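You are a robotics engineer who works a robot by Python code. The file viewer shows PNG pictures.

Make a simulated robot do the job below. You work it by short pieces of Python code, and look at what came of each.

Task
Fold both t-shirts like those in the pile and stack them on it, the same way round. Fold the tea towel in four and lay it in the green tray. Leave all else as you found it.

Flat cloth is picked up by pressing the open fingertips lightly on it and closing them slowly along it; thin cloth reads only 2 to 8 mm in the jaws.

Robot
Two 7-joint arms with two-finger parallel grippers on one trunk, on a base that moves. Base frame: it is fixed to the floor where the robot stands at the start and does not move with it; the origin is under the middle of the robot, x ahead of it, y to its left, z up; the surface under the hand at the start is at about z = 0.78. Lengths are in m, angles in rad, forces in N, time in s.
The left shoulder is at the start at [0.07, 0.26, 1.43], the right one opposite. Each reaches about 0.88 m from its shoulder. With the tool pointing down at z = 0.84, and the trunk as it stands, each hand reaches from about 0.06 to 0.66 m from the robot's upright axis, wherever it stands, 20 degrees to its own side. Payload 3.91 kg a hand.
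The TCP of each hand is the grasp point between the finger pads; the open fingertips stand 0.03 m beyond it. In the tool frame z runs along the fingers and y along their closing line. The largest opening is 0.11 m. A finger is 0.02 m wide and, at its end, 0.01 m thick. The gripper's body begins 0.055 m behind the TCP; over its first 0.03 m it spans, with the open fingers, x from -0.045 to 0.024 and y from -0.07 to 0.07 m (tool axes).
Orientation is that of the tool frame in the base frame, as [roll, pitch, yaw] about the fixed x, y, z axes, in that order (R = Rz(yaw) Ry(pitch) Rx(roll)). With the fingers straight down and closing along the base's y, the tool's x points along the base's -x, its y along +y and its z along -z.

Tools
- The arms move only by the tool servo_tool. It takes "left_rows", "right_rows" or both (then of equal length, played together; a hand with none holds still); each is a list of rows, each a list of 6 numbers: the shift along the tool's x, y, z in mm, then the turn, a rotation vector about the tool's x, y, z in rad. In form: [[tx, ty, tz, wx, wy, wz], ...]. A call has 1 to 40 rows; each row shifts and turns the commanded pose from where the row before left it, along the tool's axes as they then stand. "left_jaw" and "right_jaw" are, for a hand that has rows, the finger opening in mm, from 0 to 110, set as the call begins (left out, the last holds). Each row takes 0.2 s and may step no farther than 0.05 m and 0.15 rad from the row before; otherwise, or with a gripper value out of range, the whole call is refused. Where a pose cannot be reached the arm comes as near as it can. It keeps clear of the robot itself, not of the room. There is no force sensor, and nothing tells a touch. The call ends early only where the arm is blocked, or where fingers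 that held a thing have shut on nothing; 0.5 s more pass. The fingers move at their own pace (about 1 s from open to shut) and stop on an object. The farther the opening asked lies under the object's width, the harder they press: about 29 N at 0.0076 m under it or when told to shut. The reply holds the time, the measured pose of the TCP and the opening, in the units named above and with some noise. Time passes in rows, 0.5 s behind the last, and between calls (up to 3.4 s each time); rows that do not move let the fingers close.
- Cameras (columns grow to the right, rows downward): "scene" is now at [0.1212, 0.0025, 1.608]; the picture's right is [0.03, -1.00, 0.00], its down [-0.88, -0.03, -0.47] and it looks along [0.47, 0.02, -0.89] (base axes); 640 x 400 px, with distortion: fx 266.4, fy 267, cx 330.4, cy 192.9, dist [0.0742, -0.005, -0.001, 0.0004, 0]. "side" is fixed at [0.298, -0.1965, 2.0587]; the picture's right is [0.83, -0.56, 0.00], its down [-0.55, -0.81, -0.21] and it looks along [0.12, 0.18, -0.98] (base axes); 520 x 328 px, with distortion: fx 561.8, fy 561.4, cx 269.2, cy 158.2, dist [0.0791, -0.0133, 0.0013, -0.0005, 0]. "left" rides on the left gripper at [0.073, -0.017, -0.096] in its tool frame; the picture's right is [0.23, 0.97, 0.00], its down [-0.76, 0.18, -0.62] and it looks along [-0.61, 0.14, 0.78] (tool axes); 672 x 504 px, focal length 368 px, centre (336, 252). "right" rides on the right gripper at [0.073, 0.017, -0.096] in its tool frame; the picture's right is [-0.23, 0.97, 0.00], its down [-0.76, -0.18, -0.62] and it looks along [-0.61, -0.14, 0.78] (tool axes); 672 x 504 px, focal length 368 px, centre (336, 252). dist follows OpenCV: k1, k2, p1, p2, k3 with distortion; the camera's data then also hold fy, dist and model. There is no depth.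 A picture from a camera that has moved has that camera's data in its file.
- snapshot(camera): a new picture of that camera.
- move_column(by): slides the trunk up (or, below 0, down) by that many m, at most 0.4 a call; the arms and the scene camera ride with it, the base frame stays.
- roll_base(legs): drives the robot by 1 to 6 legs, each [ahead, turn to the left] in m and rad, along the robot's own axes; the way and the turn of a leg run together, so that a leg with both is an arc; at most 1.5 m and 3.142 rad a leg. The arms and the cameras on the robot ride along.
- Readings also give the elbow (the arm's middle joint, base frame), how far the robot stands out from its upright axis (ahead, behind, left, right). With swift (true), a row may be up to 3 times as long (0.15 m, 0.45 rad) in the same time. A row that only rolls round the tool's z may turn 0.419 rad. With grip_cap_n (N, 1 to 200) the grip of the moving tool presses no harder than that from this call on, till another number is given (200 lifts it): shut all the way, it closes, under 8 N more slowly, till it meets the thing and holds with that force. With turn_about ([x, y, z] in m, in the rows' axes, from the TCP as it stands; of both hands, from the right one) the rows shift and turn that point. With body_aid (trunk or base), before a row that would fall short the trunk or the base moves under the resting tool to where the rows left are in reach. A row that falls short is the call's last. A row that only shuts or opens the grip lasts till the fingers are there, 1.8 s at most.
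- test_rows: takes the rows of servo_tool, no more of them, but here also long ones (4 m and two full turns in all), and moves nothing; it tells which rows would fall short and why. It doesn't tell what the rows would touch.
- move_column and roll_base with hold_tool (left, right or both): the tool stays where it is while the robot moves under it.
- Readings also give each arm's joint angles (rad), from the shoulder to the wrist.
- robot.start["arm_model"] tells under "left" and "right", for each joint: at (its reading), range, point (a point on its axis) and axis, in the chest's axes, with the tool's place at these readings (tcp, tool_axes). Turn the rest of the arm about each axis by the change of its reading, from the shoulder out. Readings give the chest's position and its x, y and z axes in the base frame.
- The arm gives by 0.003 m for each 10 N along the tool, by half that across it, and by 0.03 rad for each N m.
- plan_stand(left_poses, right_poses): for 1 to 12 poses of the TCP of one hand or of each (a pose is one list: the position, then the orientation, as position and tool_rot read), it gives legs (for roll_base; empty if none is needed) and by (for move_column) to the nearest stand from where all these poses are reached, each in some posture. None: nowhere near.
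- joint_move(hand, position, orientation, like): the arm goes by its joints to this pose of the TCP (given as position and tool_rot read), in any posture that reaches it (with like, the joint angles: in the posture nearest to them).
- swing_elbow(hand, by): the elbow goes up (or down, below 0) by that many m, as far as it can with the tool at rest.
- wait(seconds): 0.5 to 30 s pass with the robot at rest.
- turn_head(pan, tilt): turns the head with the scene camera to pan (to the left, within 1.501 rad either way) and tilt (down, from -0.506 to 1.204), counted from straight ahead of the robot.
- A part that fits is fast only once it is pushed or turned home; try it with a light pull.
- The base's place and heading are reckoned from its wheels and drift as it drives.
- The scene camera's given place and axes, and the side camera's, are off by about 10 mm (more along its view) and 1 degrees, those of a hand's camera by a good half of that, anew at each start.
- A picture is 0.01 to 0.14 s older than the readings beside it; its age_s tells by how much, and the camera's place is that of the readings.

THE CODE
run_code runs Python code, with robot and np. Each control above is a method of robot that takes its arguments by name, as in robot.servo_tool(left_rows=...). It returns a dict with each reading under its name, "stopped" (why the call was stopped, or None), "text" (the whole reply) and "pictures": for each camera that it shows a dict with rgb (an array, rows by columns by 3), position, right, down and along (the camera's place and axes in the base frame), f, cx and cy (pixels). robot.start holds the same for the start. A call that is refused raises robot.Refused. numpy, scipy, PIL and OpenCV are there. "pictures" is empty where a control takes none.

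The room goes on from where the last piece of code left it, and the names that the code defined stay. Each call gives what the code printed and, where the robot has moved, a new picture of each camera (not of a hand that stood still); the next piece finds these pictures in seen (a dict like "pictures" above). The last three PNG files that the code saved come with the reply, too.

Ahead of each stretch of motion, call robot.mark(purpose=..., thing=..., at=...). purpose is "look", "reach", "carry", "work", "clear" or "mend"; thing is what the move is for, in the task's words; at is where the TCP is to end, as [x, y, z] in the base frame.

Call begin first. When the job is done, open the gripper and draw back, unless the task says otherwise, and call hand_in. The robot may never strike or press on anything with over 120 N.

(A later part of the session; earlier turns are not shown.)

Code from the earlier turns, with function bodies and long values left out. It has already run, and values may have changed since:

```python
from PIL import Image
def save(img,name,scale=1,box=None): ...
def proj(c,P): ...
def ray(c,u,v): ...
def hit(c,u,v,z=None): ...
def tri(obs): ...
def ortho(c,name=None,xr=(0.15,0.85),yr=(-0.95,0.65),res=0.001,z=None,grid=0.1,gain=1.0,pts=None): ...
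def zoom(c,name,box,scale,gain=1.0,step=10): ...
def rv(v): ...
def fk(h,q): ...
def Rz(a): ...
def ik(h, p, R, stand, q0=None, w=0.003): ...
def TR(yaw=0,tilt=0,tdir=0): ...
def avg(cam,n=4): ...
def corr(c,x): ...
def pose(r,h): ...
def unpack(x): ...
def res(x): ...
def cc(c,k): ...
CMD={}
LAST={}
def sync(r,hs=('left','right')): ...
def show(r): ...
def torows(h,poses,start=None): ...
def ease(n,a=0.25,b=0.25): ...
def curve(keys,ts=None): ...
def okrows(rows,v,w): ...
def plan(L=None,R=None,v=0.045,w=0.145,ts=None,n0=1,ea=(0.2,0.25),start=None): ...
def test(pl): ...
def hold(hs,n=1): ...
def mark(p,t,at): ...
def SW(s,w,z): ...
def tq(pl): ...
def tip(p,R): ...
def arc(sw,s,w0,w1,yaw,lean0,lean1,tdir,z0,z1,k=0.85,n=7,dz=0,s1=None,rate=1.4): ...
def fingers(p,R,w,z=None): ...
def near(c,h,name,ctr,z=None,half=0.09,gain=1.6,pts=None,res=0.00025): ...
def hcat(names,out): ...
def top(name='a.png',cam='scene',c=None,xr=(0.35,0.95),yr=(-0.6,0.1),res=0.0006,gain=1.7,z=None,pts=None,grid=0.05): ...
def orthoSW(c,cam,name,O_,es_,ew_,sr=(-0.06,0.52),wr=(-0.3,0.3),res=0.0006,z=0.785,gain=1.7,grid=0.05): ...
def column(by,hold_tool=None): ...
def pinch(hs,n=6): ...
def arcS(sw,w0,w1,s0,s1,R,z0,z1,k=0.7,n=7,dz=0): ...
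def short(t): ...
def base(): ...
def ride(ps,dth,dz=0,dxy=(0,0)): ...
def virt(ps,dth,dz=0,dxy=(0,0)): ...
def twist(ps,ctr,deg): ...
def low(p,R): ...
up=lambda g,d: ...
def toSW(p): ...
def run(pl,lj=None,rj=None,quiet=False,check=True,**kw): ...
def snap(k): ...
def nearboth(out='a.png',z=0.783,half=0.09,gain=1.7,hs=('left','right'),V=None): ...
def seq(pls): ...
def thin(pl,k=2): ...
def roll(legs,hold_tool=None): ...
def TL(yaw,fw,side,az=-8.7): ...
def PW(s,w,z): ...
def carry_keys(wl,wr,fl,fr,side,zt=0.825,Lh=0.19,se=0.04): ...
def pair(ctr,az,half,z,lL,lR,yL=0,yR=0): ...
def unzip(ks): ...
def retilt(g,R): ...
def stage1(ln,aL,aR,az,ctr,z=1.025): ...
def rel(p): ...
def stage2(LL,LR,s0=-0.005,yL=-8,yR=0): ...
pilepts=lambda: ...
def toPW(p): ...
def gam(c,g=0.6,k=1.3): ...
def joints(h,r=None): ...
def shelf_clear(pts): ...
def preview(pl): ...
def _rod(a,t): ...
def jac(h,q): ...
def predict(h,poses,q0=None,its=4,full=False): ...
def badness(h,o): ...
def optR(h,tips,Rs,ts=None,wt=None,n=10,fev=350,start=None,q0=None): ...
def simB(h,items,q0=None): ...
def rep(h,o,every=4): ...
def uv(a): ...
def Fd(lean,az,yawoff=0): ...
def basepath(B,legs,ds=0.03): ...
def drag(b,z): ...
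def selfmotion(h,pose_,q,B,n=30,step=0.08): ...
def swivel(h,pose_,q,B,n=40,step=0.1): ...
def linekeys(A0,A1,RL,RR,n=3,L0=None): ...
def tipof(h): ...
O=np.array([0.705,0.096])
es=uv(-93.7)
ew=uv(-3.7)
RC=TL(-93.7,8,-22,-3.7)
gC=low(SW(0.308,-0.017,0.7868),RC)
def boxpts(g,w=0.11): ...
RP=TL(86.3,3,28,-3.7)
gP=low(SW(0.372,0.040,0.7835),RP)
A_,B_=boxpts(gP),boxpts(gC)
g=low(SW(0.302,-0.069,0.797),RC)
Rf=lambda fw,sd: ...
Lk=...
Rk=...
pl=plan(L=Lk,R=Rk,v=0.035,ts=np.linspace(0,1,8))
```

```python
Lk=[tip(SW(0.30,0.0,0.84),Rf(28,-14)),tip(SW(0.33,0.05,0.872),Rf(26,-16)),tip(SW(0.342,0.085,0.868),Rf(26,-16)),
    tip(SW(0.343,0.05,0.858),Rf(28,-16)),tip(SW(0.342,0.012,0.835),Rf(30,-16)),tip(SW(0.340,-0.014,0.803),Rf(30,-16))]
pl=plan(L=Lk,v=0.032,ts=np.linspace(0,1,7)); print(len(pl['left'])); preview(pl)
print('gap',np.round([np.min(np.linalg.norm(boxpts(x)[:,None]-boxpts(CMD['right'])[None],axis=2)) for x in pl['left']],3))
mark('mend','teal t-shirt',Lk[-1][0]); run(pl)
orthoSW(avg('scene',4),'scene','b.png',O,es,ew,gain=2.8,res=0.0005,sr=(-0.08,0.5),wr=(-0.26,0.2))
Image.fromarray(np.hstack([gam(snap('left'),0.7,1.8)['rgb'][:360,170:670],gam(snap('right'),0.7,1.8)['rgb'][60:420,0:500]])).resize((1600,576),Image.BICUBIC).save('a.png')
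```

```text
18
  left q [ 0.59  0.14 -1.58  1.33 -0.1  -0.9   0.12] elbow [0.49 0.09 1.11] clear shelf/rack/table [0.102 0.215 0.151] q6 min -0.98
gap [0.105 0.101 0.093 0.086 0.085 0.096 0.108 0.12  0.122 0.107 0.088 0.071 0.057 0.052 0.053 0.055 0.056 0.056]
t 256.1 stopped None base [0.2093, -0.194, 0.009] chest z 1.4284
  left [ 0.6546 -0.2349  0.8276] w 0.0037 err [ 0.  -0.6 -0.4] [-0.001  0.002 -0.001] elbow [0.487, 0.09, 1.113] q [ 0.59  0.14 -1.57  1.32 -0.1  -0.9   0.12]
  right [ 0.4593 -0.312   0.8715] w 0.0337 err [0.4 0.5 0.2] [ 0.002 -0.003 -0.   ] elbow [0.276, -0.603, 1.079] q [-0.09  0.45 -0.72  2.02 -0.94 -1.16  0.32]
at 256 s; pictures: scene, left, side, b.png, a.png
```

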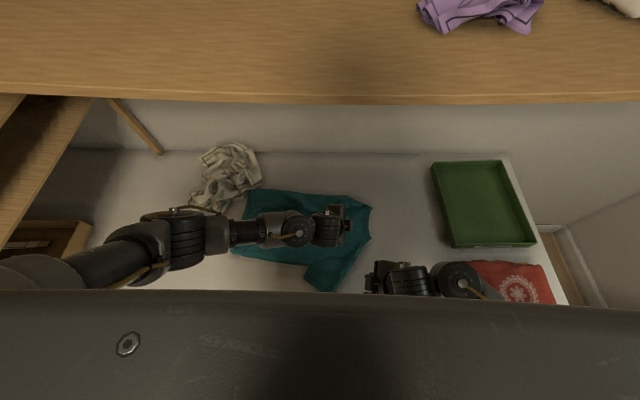

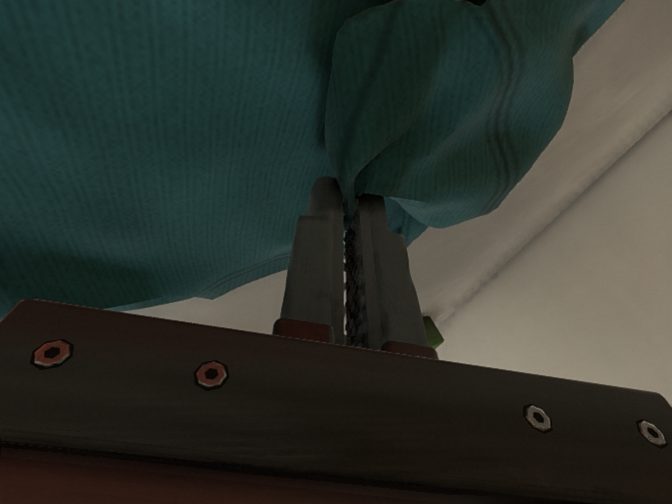

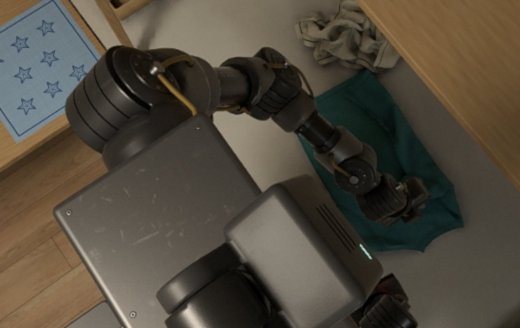

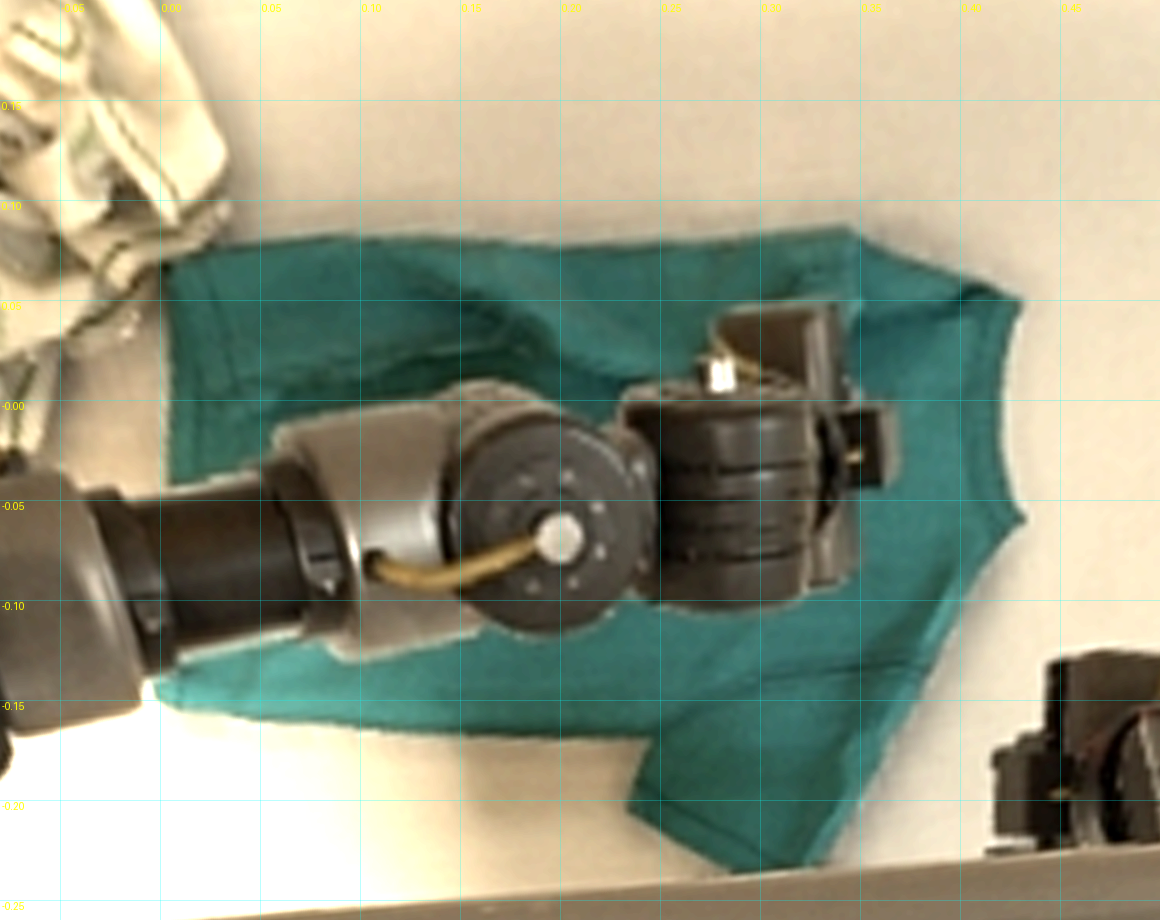

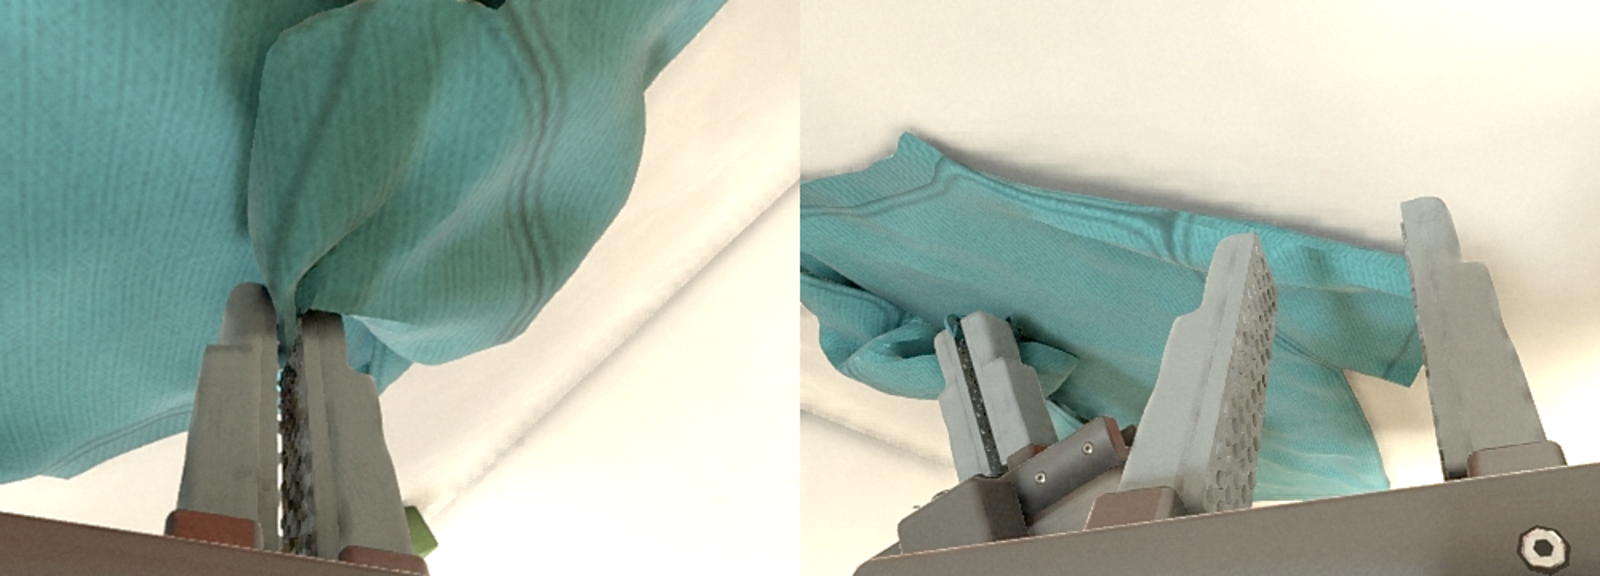

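```python
RLh=TR(-97,14,-3.7); RRh=TR(86,14,20)
Lk=[tip(SW(0.338,-0.02,0.804),Rf(22,-14)),tip(SW(0.325,-0.06,0.806),Rf(18,-14)),tip(SW(0.25,-0.06,0.855),Rf(20,-10)),tip(SW(0.12,-0.02,0.855),Rf(20,-5)),tip(SW(0.03,0.018,0.832),RLh)]
c_=CMD['right']
Rk=[c_,c_,tip(SW(0.42,-0.17,0.85),TL(86.3,14,16,-3.7)),tip(SW(0.38,-0.09,0.855),TL(86.3,16,12,-3.7)),tip(SW(0.335,-0.04,0.838),RRh)]
pl=plan(L=Lk,R=Rk,v=0.045,ts=[0,0.2,0.36,0.55,0.76,1],n0=16); print(len(pl['left'])); preview(pl)
print('gap',np.round([np.min(np.linalg.norm(boxpts(x)[:,None]-boxpts(y)[None],axis=2)) for x,y in zip(pl['left'],pl['right'])],3))
mark('mend','teal t-shirt',Lk[-1][0]); run(pl,lj=32,rj=32,grip_cap_n=200)
orthoSW(avg('side',4),'side','a.png',O,es,ew,gain=2.8,res=0.0005,sr=(-0.08,0.5),wr=(-0.2,0.2))
nearboth('b.png',gain=2.8,half=0.08,z=0.792)
```

```text
21
  left q [ 0.63  0.57 -1.06  1.4  -0.98 -0.8   0.18] elbow [0.48 0.25 1.17] clear shelf/rack/table [0.111 0.102 0.152] q6 min -1.12
  right q [ 0.3   0.12 -0.72  1.51 -0.95 -1.33  0.19] elbow [ 0.42 -0.48  1.07] clear shelf/rack/table [0.183 0.618 0.216] q6 min -1.33
gap [0.056 0.056 0.055 0.056 0.055 0.054 0.058 0.064 0.078 0.097 0.124 0.147 0.171 0.192 0.205 0.215 0.221 0.223 0.224 0.223 0.223]
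t 260.7 stopped None base [0.2093, -0.194, 0.009] chest z 1.4282
  left [0.7139 0.0655 0.8606] w 0.0318 err [ 0.1  0.1 -0.5] [-0.    -0.001  0.002] elbow [0.486, 0.248, 1.17] q [ 0.64  0.57 -1.08  1.4  -0.98 -0.79  0.18]
  right [ 0.6365 -0.2367  0.8677] w 0.0337 err [-0.1  1.5  0.6] [-0.003 -0.     0.001] elbow [0.416, -0.476, 1.073] q [ 0.3   0.11 -0.72  1.51 -0.94 -1.34  0.18]
at 261 s; pictures: scene, right, left, side, a.png, b.png
```

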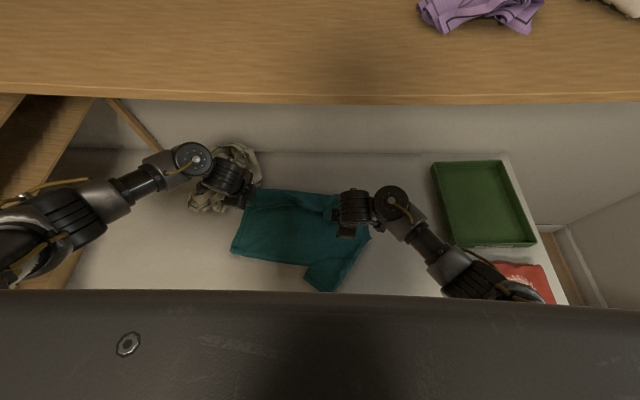

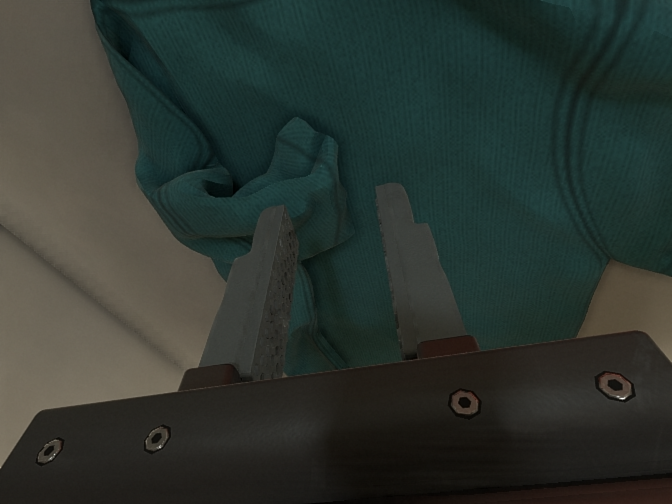

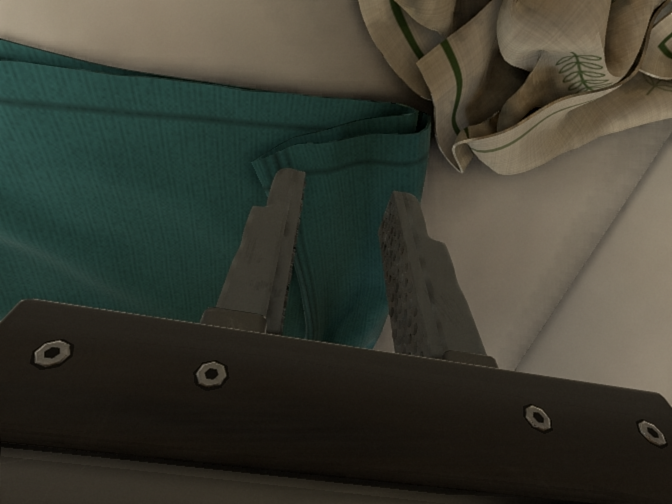

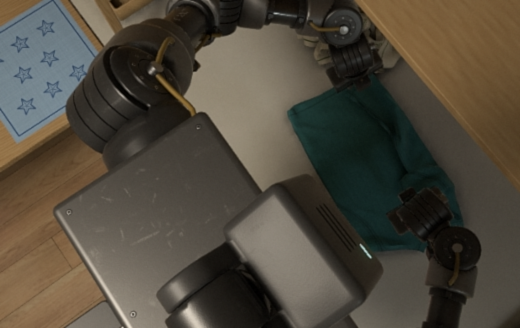

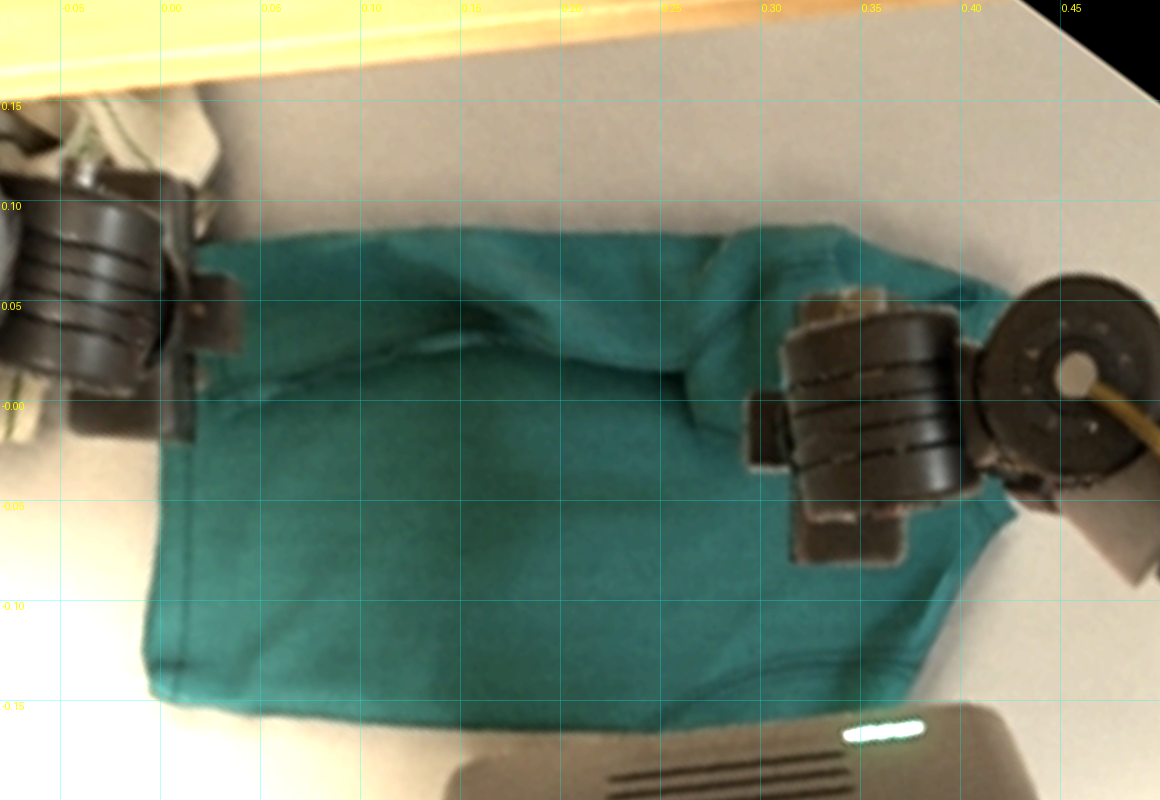

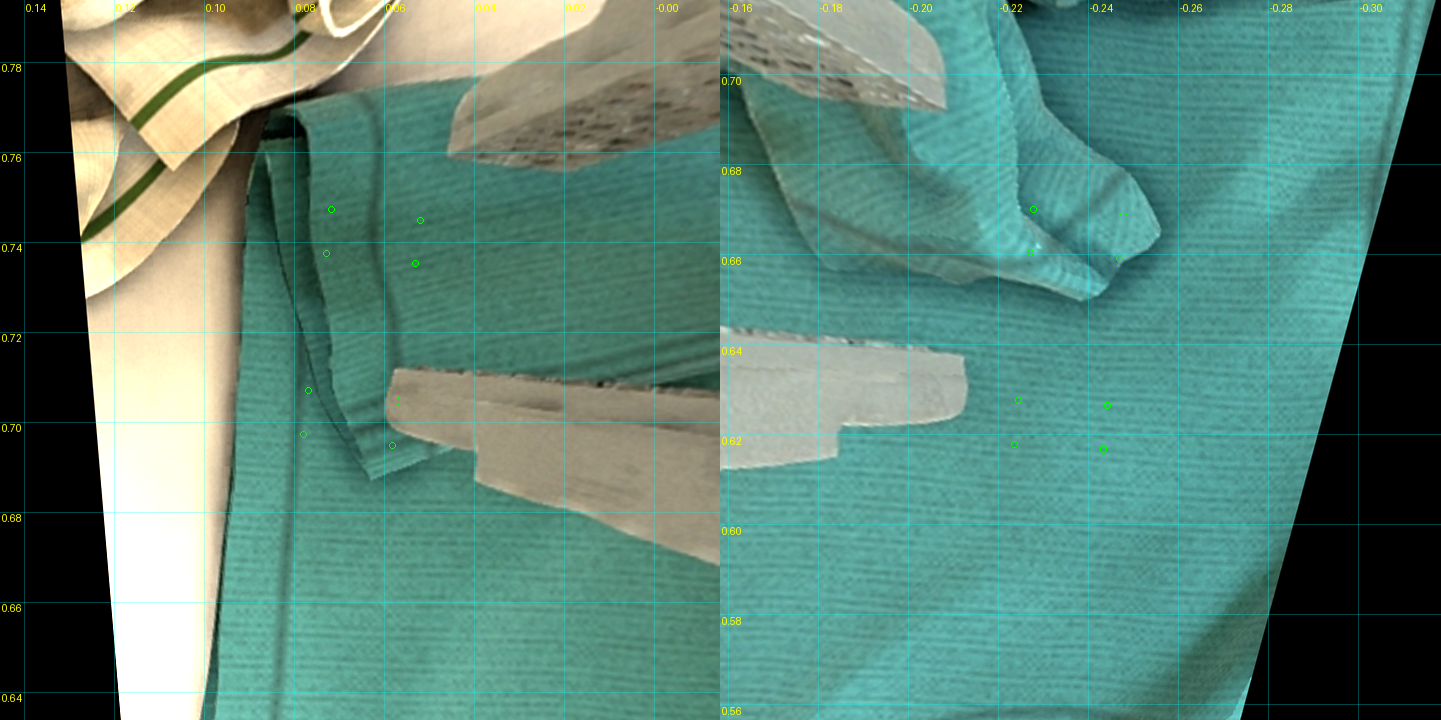

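```python
Bn=(*base(),LAST['chest position'][2])
rep('left',swivel('left',CMD['left'],LAST['left_joint angles'],Bn,n=21),4)
for fw,sd in((10,0),(10,-10),(14,10),(20,0),(12,20)):
    gL=tip([0.706,0.05,0.7885],TL(-80,fw,sd,0)); print(fw,sd); o=predict('left',plan(L=[gL],v=0.02)['left']); rep('left',o[-1:])
    sv_=swivel('left',gL,o[-1][0],Bn,n=22); print('   q5 along swivel',np.round([x[0][4] for x in sv_[::3]],2),'elbow y',np.round([x[1][3][1] for x in sv_[::3]],2))
```

```text
l 0 [ 0.64  0.56 -1.08  1.4  -0.98 -0.8   0.19] elb [0.49 0.25 1.17] wr [0.67 0.07 1.05] clr [0.11 0.1  0.21] e 0
   l 4 [ 0.5   0.5  -0.79  1.39 -1.03 -0.93  0.01] elb [0.46 0.23 1.14] wr [0.67 0.07 1.05] clr [0.14 0.12 0.21] e 0
   l 8 [ 0.38  0.41 -0.52  1.39 -1.05 -1.06 -0.21] elb [0.43 0.21 1.11] wr [0.67 0.07 1.05] clr [0.16 0.14 0.21] e 0
   l 12 [ 0.29  0.3  -0.29  1.4  -0.99 -1.19 -0.46] elb [0.41 0.17 1.09] wr [0.67 0.07 1.05] clr [0.18 0.18 0.21] e 0
   l 16 [ 0.22  0.2  -0.12  1.43 -0.84 -1.29 -0.75] elb [0.39 0.14 1.07] wr [0.67 0.07 1.05] clr [0.19 0.21 0.21] e 0
   l 20 [ 0.17  0.12 -0.03  1.46 -0.62 -1.35 -1.05] elb [0.37 0.11 1.06] wr [0.67 0.07 1.05] clr [0.2  0.23 0.21] e 0
10 0
   l 0 [ 0.58  0.47 -1.02  1.24 -0.94 -0.81  0.35] elb [0.48 0.22 1.14] wr [0.67 0.05 1.01] clr [0.13 0.14 0.17] e 0.0
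   q5 along swivel [-0.94 -0.95 -0.92 -0.86 -0.76 -0.62 -0.45 -0.26] elbow y [0.22 0.21 0.19 0.17 0.15 0.13 0.11 0.09]
10 -10
   l 0 [ 0.55  0.53 -0.97  1.24 -0.89 -0.6   0.29] elb [0.47 0.24 1.15] wr [0.67 0.09 1.  ] clr [0.14 0.12 0.17] e 0.001
   q5 along swivel [-0.89 -0.94 -0.97 -0.98 -0.95 -0.88 -0.77 -0.61] elbow y [0.24 0.22 0.21 0.18 0.16 0.13 0.1  0.08]
14 10
   l 0 [ 0.58  0.43 -1.1   1.28 -0.87 -1.03  0.36] elb [0.48 0.2  1.14] wr [0.65 0.01 1.  ] clr [0.14 0.15 0.16] e 0.001
   q5 along swivel [-0.87 -0.8  -0.7  -0.56 -0.39 -0.21 -0.02  0.18] elbow y [0.2  0.2  0.19 0.17 0.16 0.15 0.13 0.11]
20 0
   l 0 [ 0.5   0.55 -1.11  1.41 -0.6  -0.87  0.23] elb [0.45 0.24 1.14] wr [0.63 0.05 1.  ] clr [0.16 0.11 0.16] e 0.001
   q5 along swivel [-0.6  -0.59 -0.55 -0.48 -0.39 -0.28 -0.15 -0.01] elbow y [0.24 0.23 0.21 0.19 0.17 0.14 0.11 0.08]
12 20
   l 0 [ 0.62  0.32 -1.12  1.15 -0.98 -1.19  0.42] elb [0.5  0.16 1.14] wr [ 0.66 -0.02  0.99] clr [0.13 0.19 0.16] e 0.0
   q5 along swivel [-0.98 -0.86 -0.7  -0.51 -0.31 -0.1   0.12  0.33] elbow y [0.16 0.16 0.16 0.16 0.15 0.15 0.14 0.13]
at 261 s; pictures: none, as the robot has not moved
```

```python
mark('mend','teal t-shirt',CMD['left'][0])
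r=robot.swing_elbow(hand='left',by=-0.09); show(r)
gL=tip([0.7065,0.051,0.7883],TL(-80,9,0,0)); gR=tip([0.661,-0.2435,0.7883],TL(112,9,0,10))
pl=plan(L=[up(gL,0.02),gL],R=[up(gR,0.025),gR],v=0.022,ts=[0,0.55,1]); print(len(pl['left'])); preview(pl)
mark('mend','teal t-shirt',gL[0]); run(pl,rj=28,lj=32)
Image.fromarray(np.hstack([gam(snap('left'),0.7,1.8)['rgb'][40:340,150:550],gam(snap('right'),0.7,1.8)['rgb'][40:340,100:500]])).resize((1600,600),Image.BICUBIC).save('a.png')
```

```text
t 262.3 stopped None base [0.2093, -0.194, 0.009] chest z 1.4284
  left [0.7137 0.0647 0.8613] w 0.0318 err [-0.1 -0.7  0.2] [-0.002 -0.     0.002] elbow [0.4, 0.159, 1.082] q [ 0.26  0.27 -0.21  1.41 -0.96 -1.22 -0.56]
  right [ 0.6366 -0.2371  0.8677] w 0.0337 err [-0.   1.1  0.6] [-0.003 -0.002  0.001] elbow [0.417, -0.477, 1.074] q [ 0.3   0.12 -0.72  1.51 -0.94 -1.34  0.18]
8
  left q [ 0.26  0.21 -0.25  1.27 -0.76 -1.23 -0.44] elbow [0.4  0.14 1.08] clear shelf/rack/table [0.186 0.192 0.172] q6 min -1.3
  right q [ 0.48  0.12 -0.95  1.21 -0.9  -1.13 -0.17] elbow [ 0.47 -0.47  1.1 ] clear shelf/rack/table [0.176 0.615 0.171] q6 min -1.33
t 264.3 stopped None base [0.2093, -0.194, 0.009] chest z 1.4283
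  left [0.7013 0.0508 0.818 ] w 0.0318 err [-0.5 -0.2  0.1] [0.003 0.002 0.001] elbow [0.4, 0.14, 1.077] q [ 0.26  0.22 -0.26  1.27 -0.76 -1.23 -0.44]
  right [ 0.6569 -0.2432  0.8183] w 0.0277 err [0.5 1.1 0.4] [0. 0. 0.] elbow [0.473, -0.473, 1.1] q [ 0.48  0.12 -0.95  1.21 -0.9  -1.13 -0.17]
at 264 s; pictures: scene, right, left, side, a.png
```

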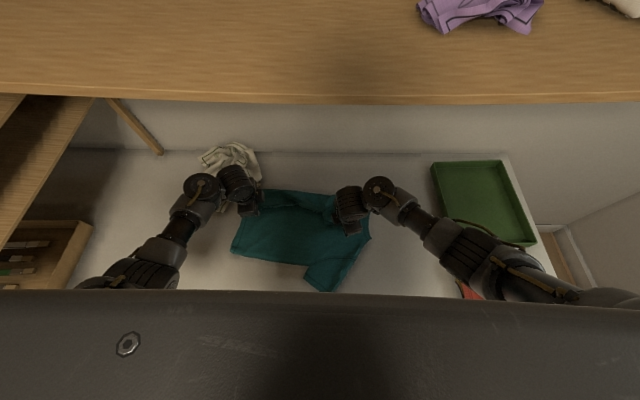

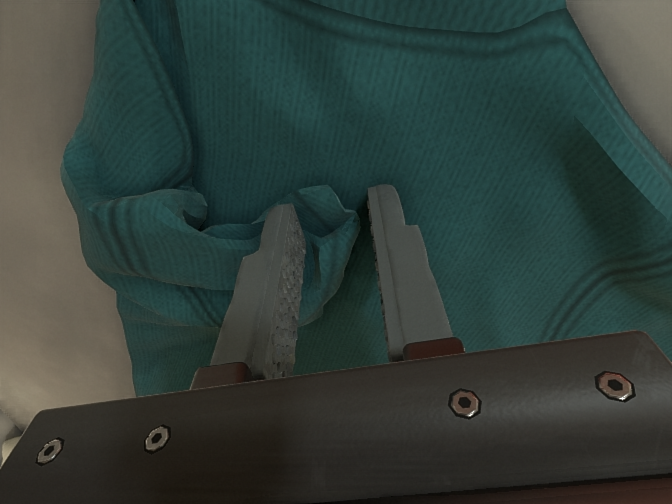

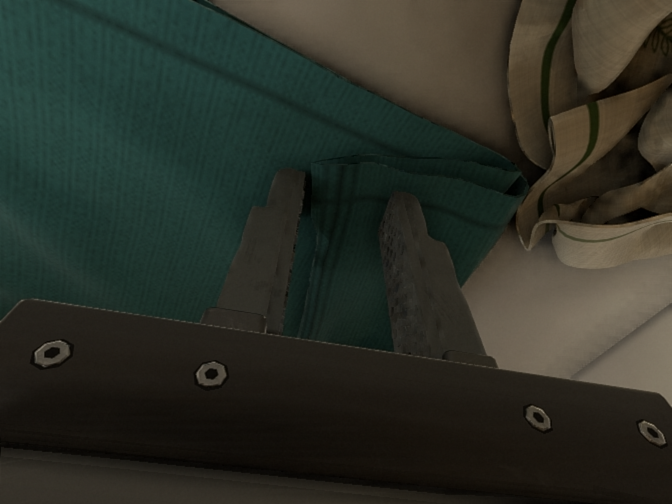

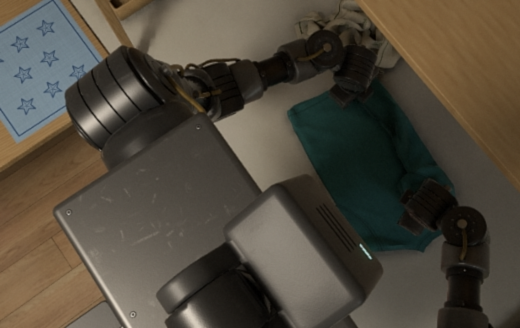

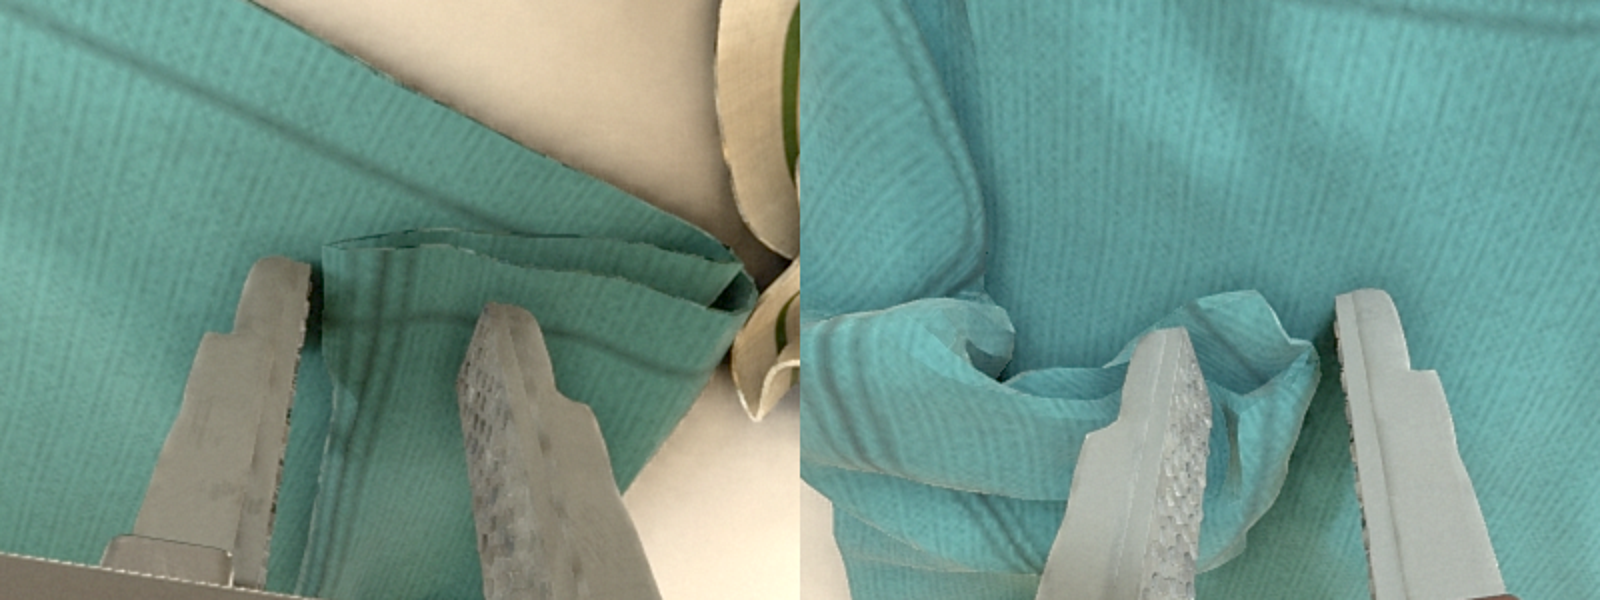

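```python
pinch(['left','right'],5)
Lk=[tip(SW(0.036,0.025,0.812),TR(-86,16,-3)),tip(SW(0.026,0.06,0.836),TR(-92,22,-3.7)),tip(SW(0.024,0.095,0.838),TR(-94,26,-3.7)),tip(SW(0.024,0.122,0.826),TR(-94,30,-3.7))]
Rk=[tip(SW(0.328,-0.005,0.84),TR(105,16,8)),tip(SW(0.318,0.05,0.895),TR(92,24,10)),tip(SW(0.314,0.115,0.905),TR(80,30,14)),tip(SW(0.312,0.168,0.878),TR(70,35,18))]
pl=plan(L=Lk,R=Rk,v=0.032,ts=[0,0.22,0.48,0.75,1]); print(len(pl['left'])); preview(pl)
mark('mend','teal t-shirt',Rk[-1][0]); run(pl)
orthoSW(avg('scene',4),'scene','b.png',O,es,ew,gain=2.8,res=0.0005,sr=(-0.08,0.5),wr=(-0.26,0.26))
Image.fromarray(np.hstack([gam(snap('left'),0.7,1.8)['rgb'][:360,0:500],gam(snap('right'),0.7,1.8)['rgb'][:360,170:670]])).resize((1600,576),Image.BICUBIC).save('a.png')
```

```text
slow [0.0039, 0.0036]
t 268.2 stopped None base [0.2093, -0.194, 0.009] chest z 1.4283
  left [0.7013 0.051  0.8178] w 0.0031 err [-0.5  0.  -0.1] [0.003 0.004 0.001] elbow [0.4, 0.14, 1.077] q [ 0.26  0.22 -0.26  1.27 -0.76 -1.23 -0.44]
  right [ 0.6568 -0.2434  0.8188] w 0.0029 err [0.4 0.9 0.9] [ 0.001 -0.002  0.002] elbow [0.473, -0.474, 1.1] q [ 0.48  0.12 -0.95  1.21 -0.91 -1.13 -0.17]
13
  left q [ 0.41  0.35 -0.56  1.19 -0.39 -0.84 -0.72] elbow [0.44 0.18 1.11] clear shelf/rack/table [0.172 0.165 0.172] q6 min -1.22
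  right q [ 0.63  0.13 -0.97  1.13 -0.32 -0.88  0.09] elbow [ 0.52 -0.48  1.13] clear shelf/rack/table [0.132 0.605 0.175] q6 min -1.33
t 271.3 stopped None base [0.2093, -0.194, 0.009] chest z 1.4283
  left [0.8099 0.0649 0.8521] w 0.0031 err [-0.3 -0.2  0.1] [0.003 0.004 0.001] elbow [0.444, 0.18, 1.107] q [ 0.41  0.35 -0.57  1.19 -0.4  -0.85 -0.71]
  right [ 0.8365 -0.2304  0.9033] w 0.0027 err [0.3 1.1 0.7] [-0.003  0.     0.002] elbow [0.521, -0.475, 1.133] q [ 0.63  0.13 -0.96  1.13 -0.32 -0.88  0.08]
at 272 s; pictures: scene, right, left, side, b.png, a.png
```

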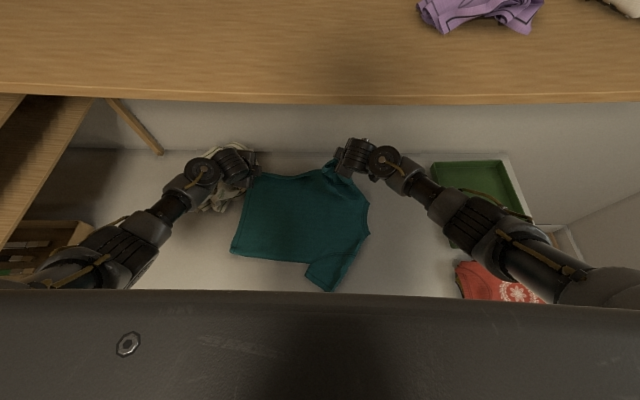

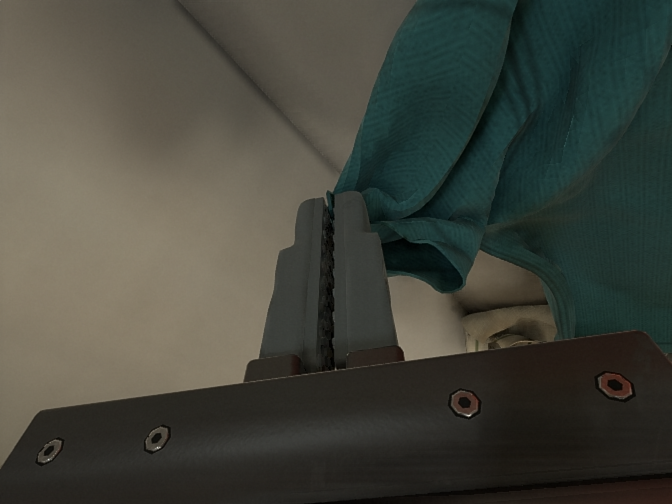

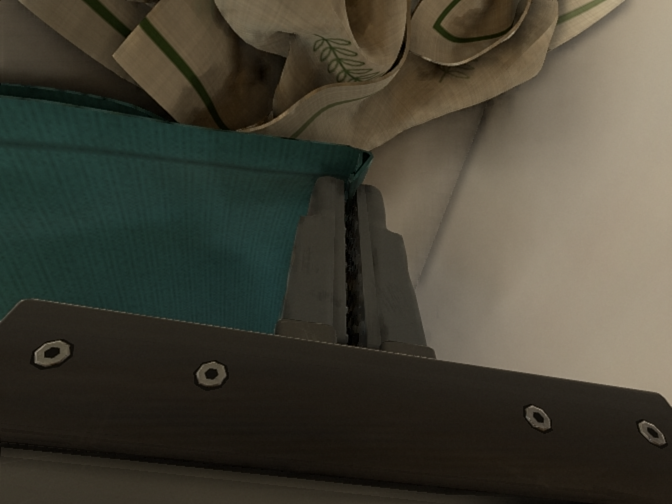

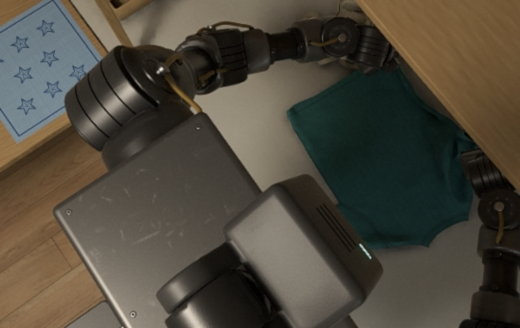

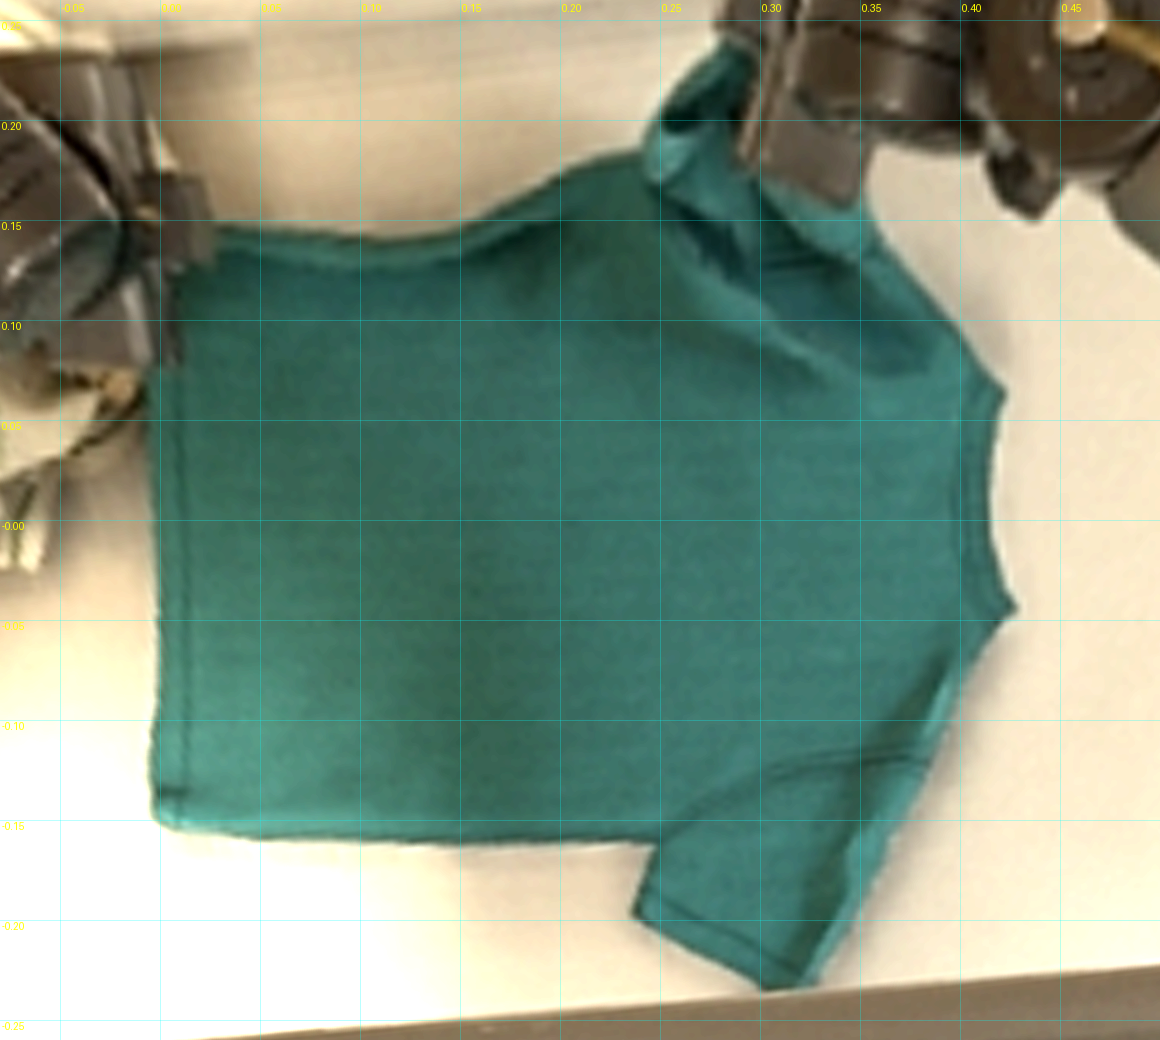

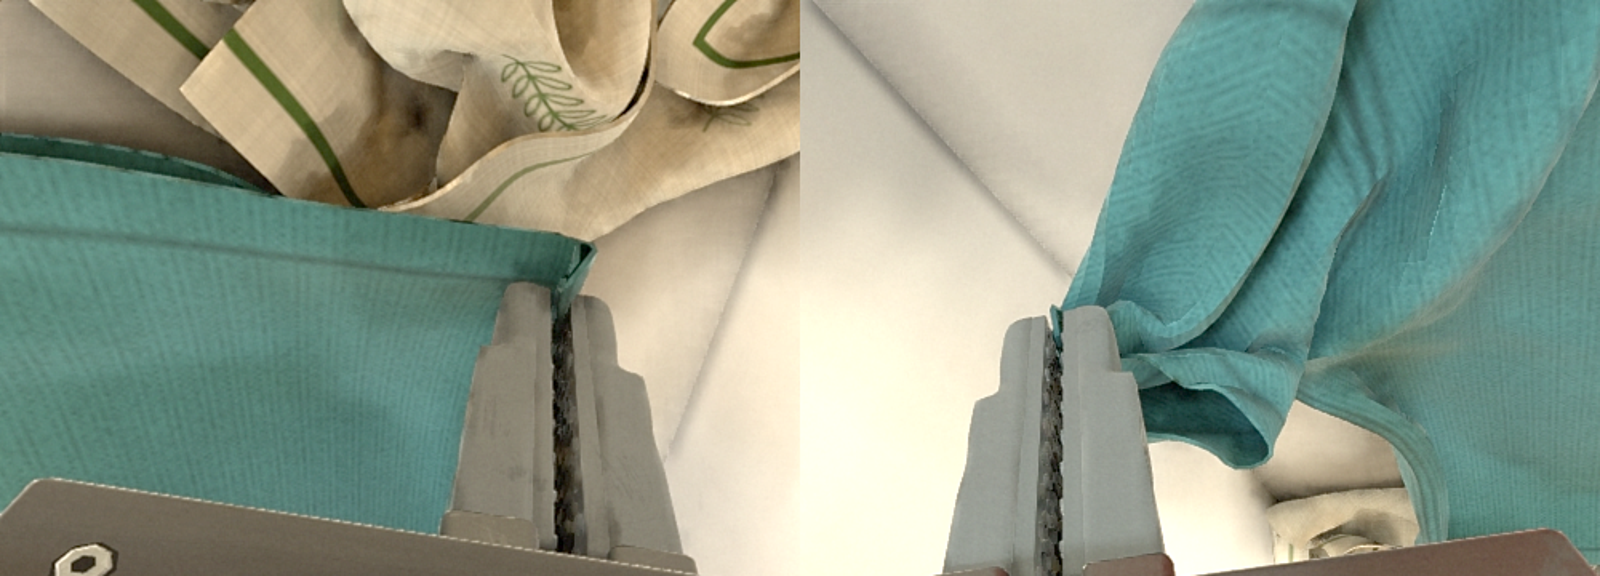

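```python
RLf=TR(-93,34,-3.7); RRf=TR(82,36,0)
Lk=[tip(SW(0.024,0.105,0.832),TR(-94,32,-4)),tip(SW(0.024,0.078,0.832),RLf),tip(SW(0.024,0.048,0.818),RLf),tip(SW(0.024,0.029,0.797),RLf)]
Rk=[tip(SW(0.326,0.130,0.882),TR(74,36,12)),tip(SW(0.332,0.072,0.878),TR(79,36,4)),tip(SW(0.334,0.014,0.846),RRf),tip(SW(0.334,-0.019,0.800),RRf)]
pl=plan(L=Lk,R=Rk,v=0.028,ts=[0,0.22,0.48,0.75,1]); print(len(pl['left'])); preview(pl)
mark('work','teal t-shirt',Rk[-1][0]); run(pl)
orthoSW(avg('scene',4),'scene','a.png',O,es,ew,gain=2.8,res=0.0005,sr=(-0.08,0.5),wr=(-0.26,0.2))
```

```text
12
  left q [ 0.16  0.46 -0.67  1.44 -0.13 -0.79 -0.74] elbow [0.36 0.22 1.09] clear shelf/rack/table [0.173 0.128 0.144] q6 min -0.86
  right q [ 0.59  0.23 -1.74  1.43  0.21 -1.21  0.12] elbow [ 0.49 -0.51  1.11] clear shelf/rack/table [0.135 0.597 0.143] q6 min -1.27
t 274.3 stopped None base [0.2093, -0.194, 0.009] chest z 1.4283
  left [0.7154 0.0713 0.8221] w 0.0031 err [-0.2  0.   0.2] [-0.002  0.002  0.001] elbow [0.355, 0.219, 1.09] q [ 0.16  0.47 -0.67  1.44 -0.14 -0.79 -0.73]
  right [ 0.6466 -0.2354  0.8245] w 0.0027 err [-0.3  0.7  0.2] [ 0.002 -0.    -0.004] elbow [0.488, -0.51, 1.113] q [ 0.59  0.23 -1.74  1.43  0.22 -1.21  0.11]
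at 274 s; pictures: scene, right, left, side, a.png
```

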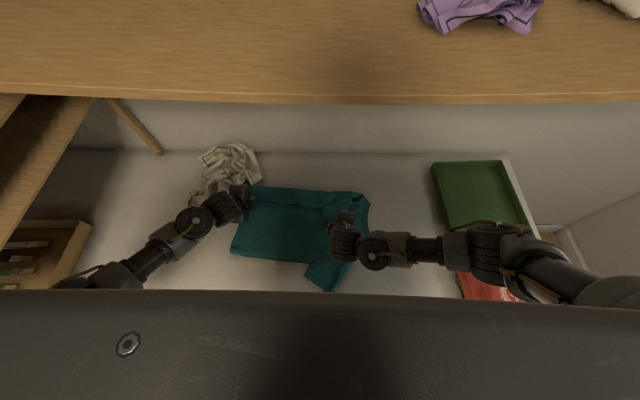

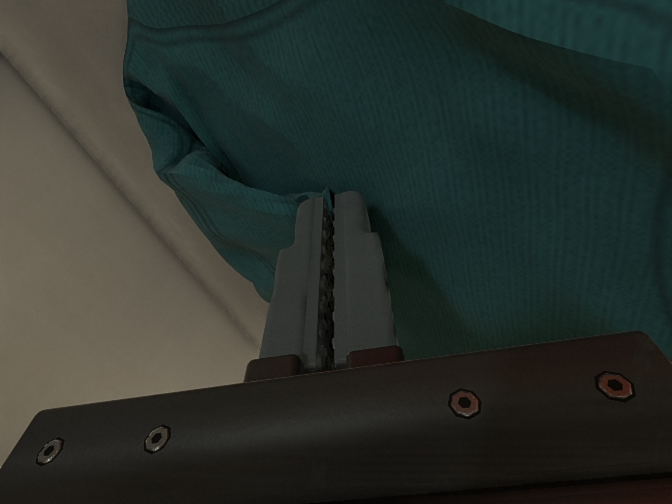

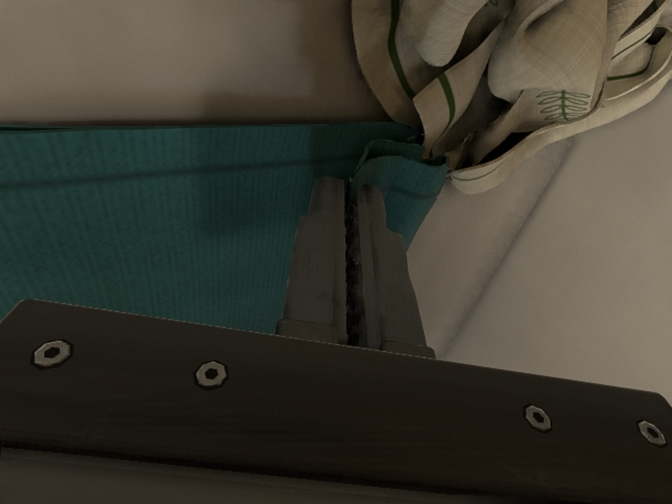

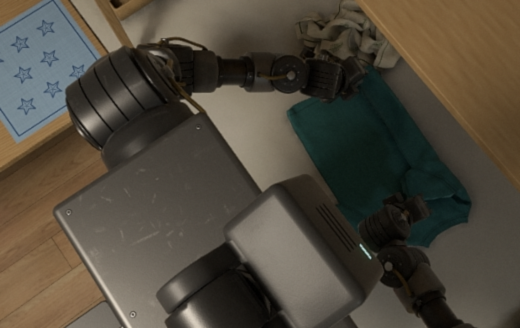

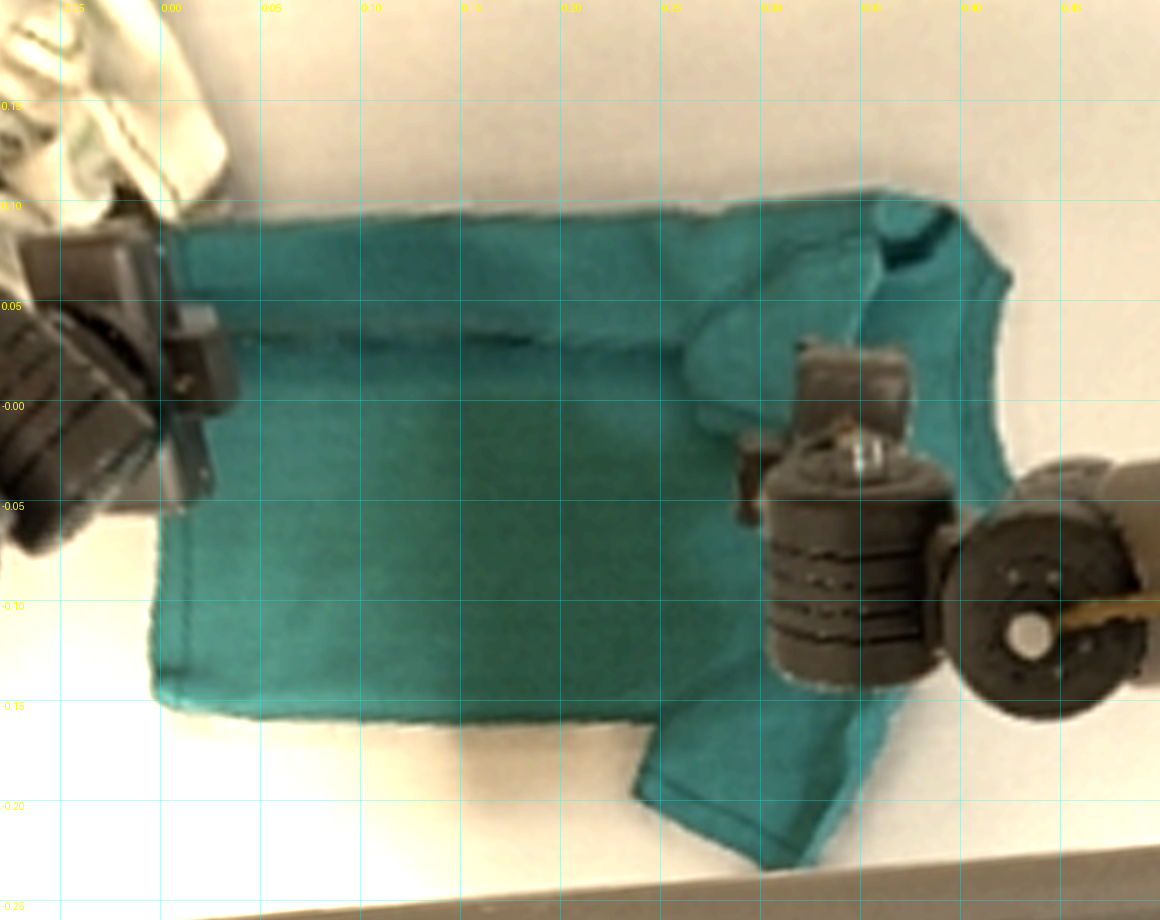

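```python
pl=plan(L=[tip(SW(0.024,0.021,0.797),TR(-93,28,-3.7))],R=[tip(SW(0.331,-0.034,0.800),TR(82,30,0))],v=0.012,ea=(0.3,0.1)); print(len(pl['left']))
mark('work','teal t-shirt',pl['right'][-1][0]); run(pl,quiet=True)
RLn=TL(-93.7,7,4,-3.7); RRn=TR(86.3,6,60)
Lk=[tip(SW(0.024,0.016,0.799),TR(-93.7,18,-3.7)),tip(SW(0.024,-0.02,0.800),TL(-93.7,14,2,-3.7)),tip(SW(0.022,-0.075,0.828),TL(-93.7,12,4,-3.7)),tip(SW(0.018,-0.140,0.815),RLn)]
Rk=[tip(SW(0.330,-0.04,0.802),TR(84,22,0)),tip(SW(0.322,-0.08,0.803),TR(86.3,16,0)),tip(SW(0.316,-0.145,0.832),TR(86.3,12,15)),tip(SW(0.305,-0.224,0.815),RRn)]
pl=plan(L=Lk,R=Rk,v=0.04,ts=[0,0.25,0.5,0.72,1],n0=14); print(len(pl['left'])); preview(pl)
mark('reach','teal t-shirt',Rk[-1][0]); run(pl,lj=34,rj=34,grip_cap_n=200)
orthoSW(avg('scene',4),'scene','a.png',O,es,ew,gain=2.8,res=0.0005,sr=(-0.08,0.5),wr=(-0.26,0.2))
nearboth('b.png',gain=2.8,half=0.06)
```

```text
2
14
  left q [-0.07  0.2   0.02  1.73 -1.3  -1.43 -0.35] elbow [0.28 0.14 1.06] clear shelf/rack/table [0.195 0.136 0.158] q6 min -1.44
  right q [-0.07  0.08 -0.82  1.73 -0.53 -1.52 -0.13] elbow [ 0.28 -0.46  1.05] clear shelf/rack/table [0.183 0.57  0.157] q6 min -1.54
t 278.5 stopped None base [0.2093, -0.194, 0.009] chest z 1.4283
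  left [0.5594 0.0852 0.8446] w 0.034 err [-0.9 -0.  -0.1] [-0.002  0.002 -0.   ] elbow [0.269, 0.127, 1.054] q [-0.1   0.16  0.06  1.75 -1.18 -1.45 -0.51]
  right [ 0.4603 -0.1961  0.8454] w 0.0338 err [0.1 0.5 0.6] [-0.003 -0.002 -0.001] elbow [0.281, -0.463, 1.049] q [-0.06  0.08 -0.83  1.73 -0.54 -1.52 -0.12]
at 279 s; pictures: scene, right, left, side, a.png, b.png
```

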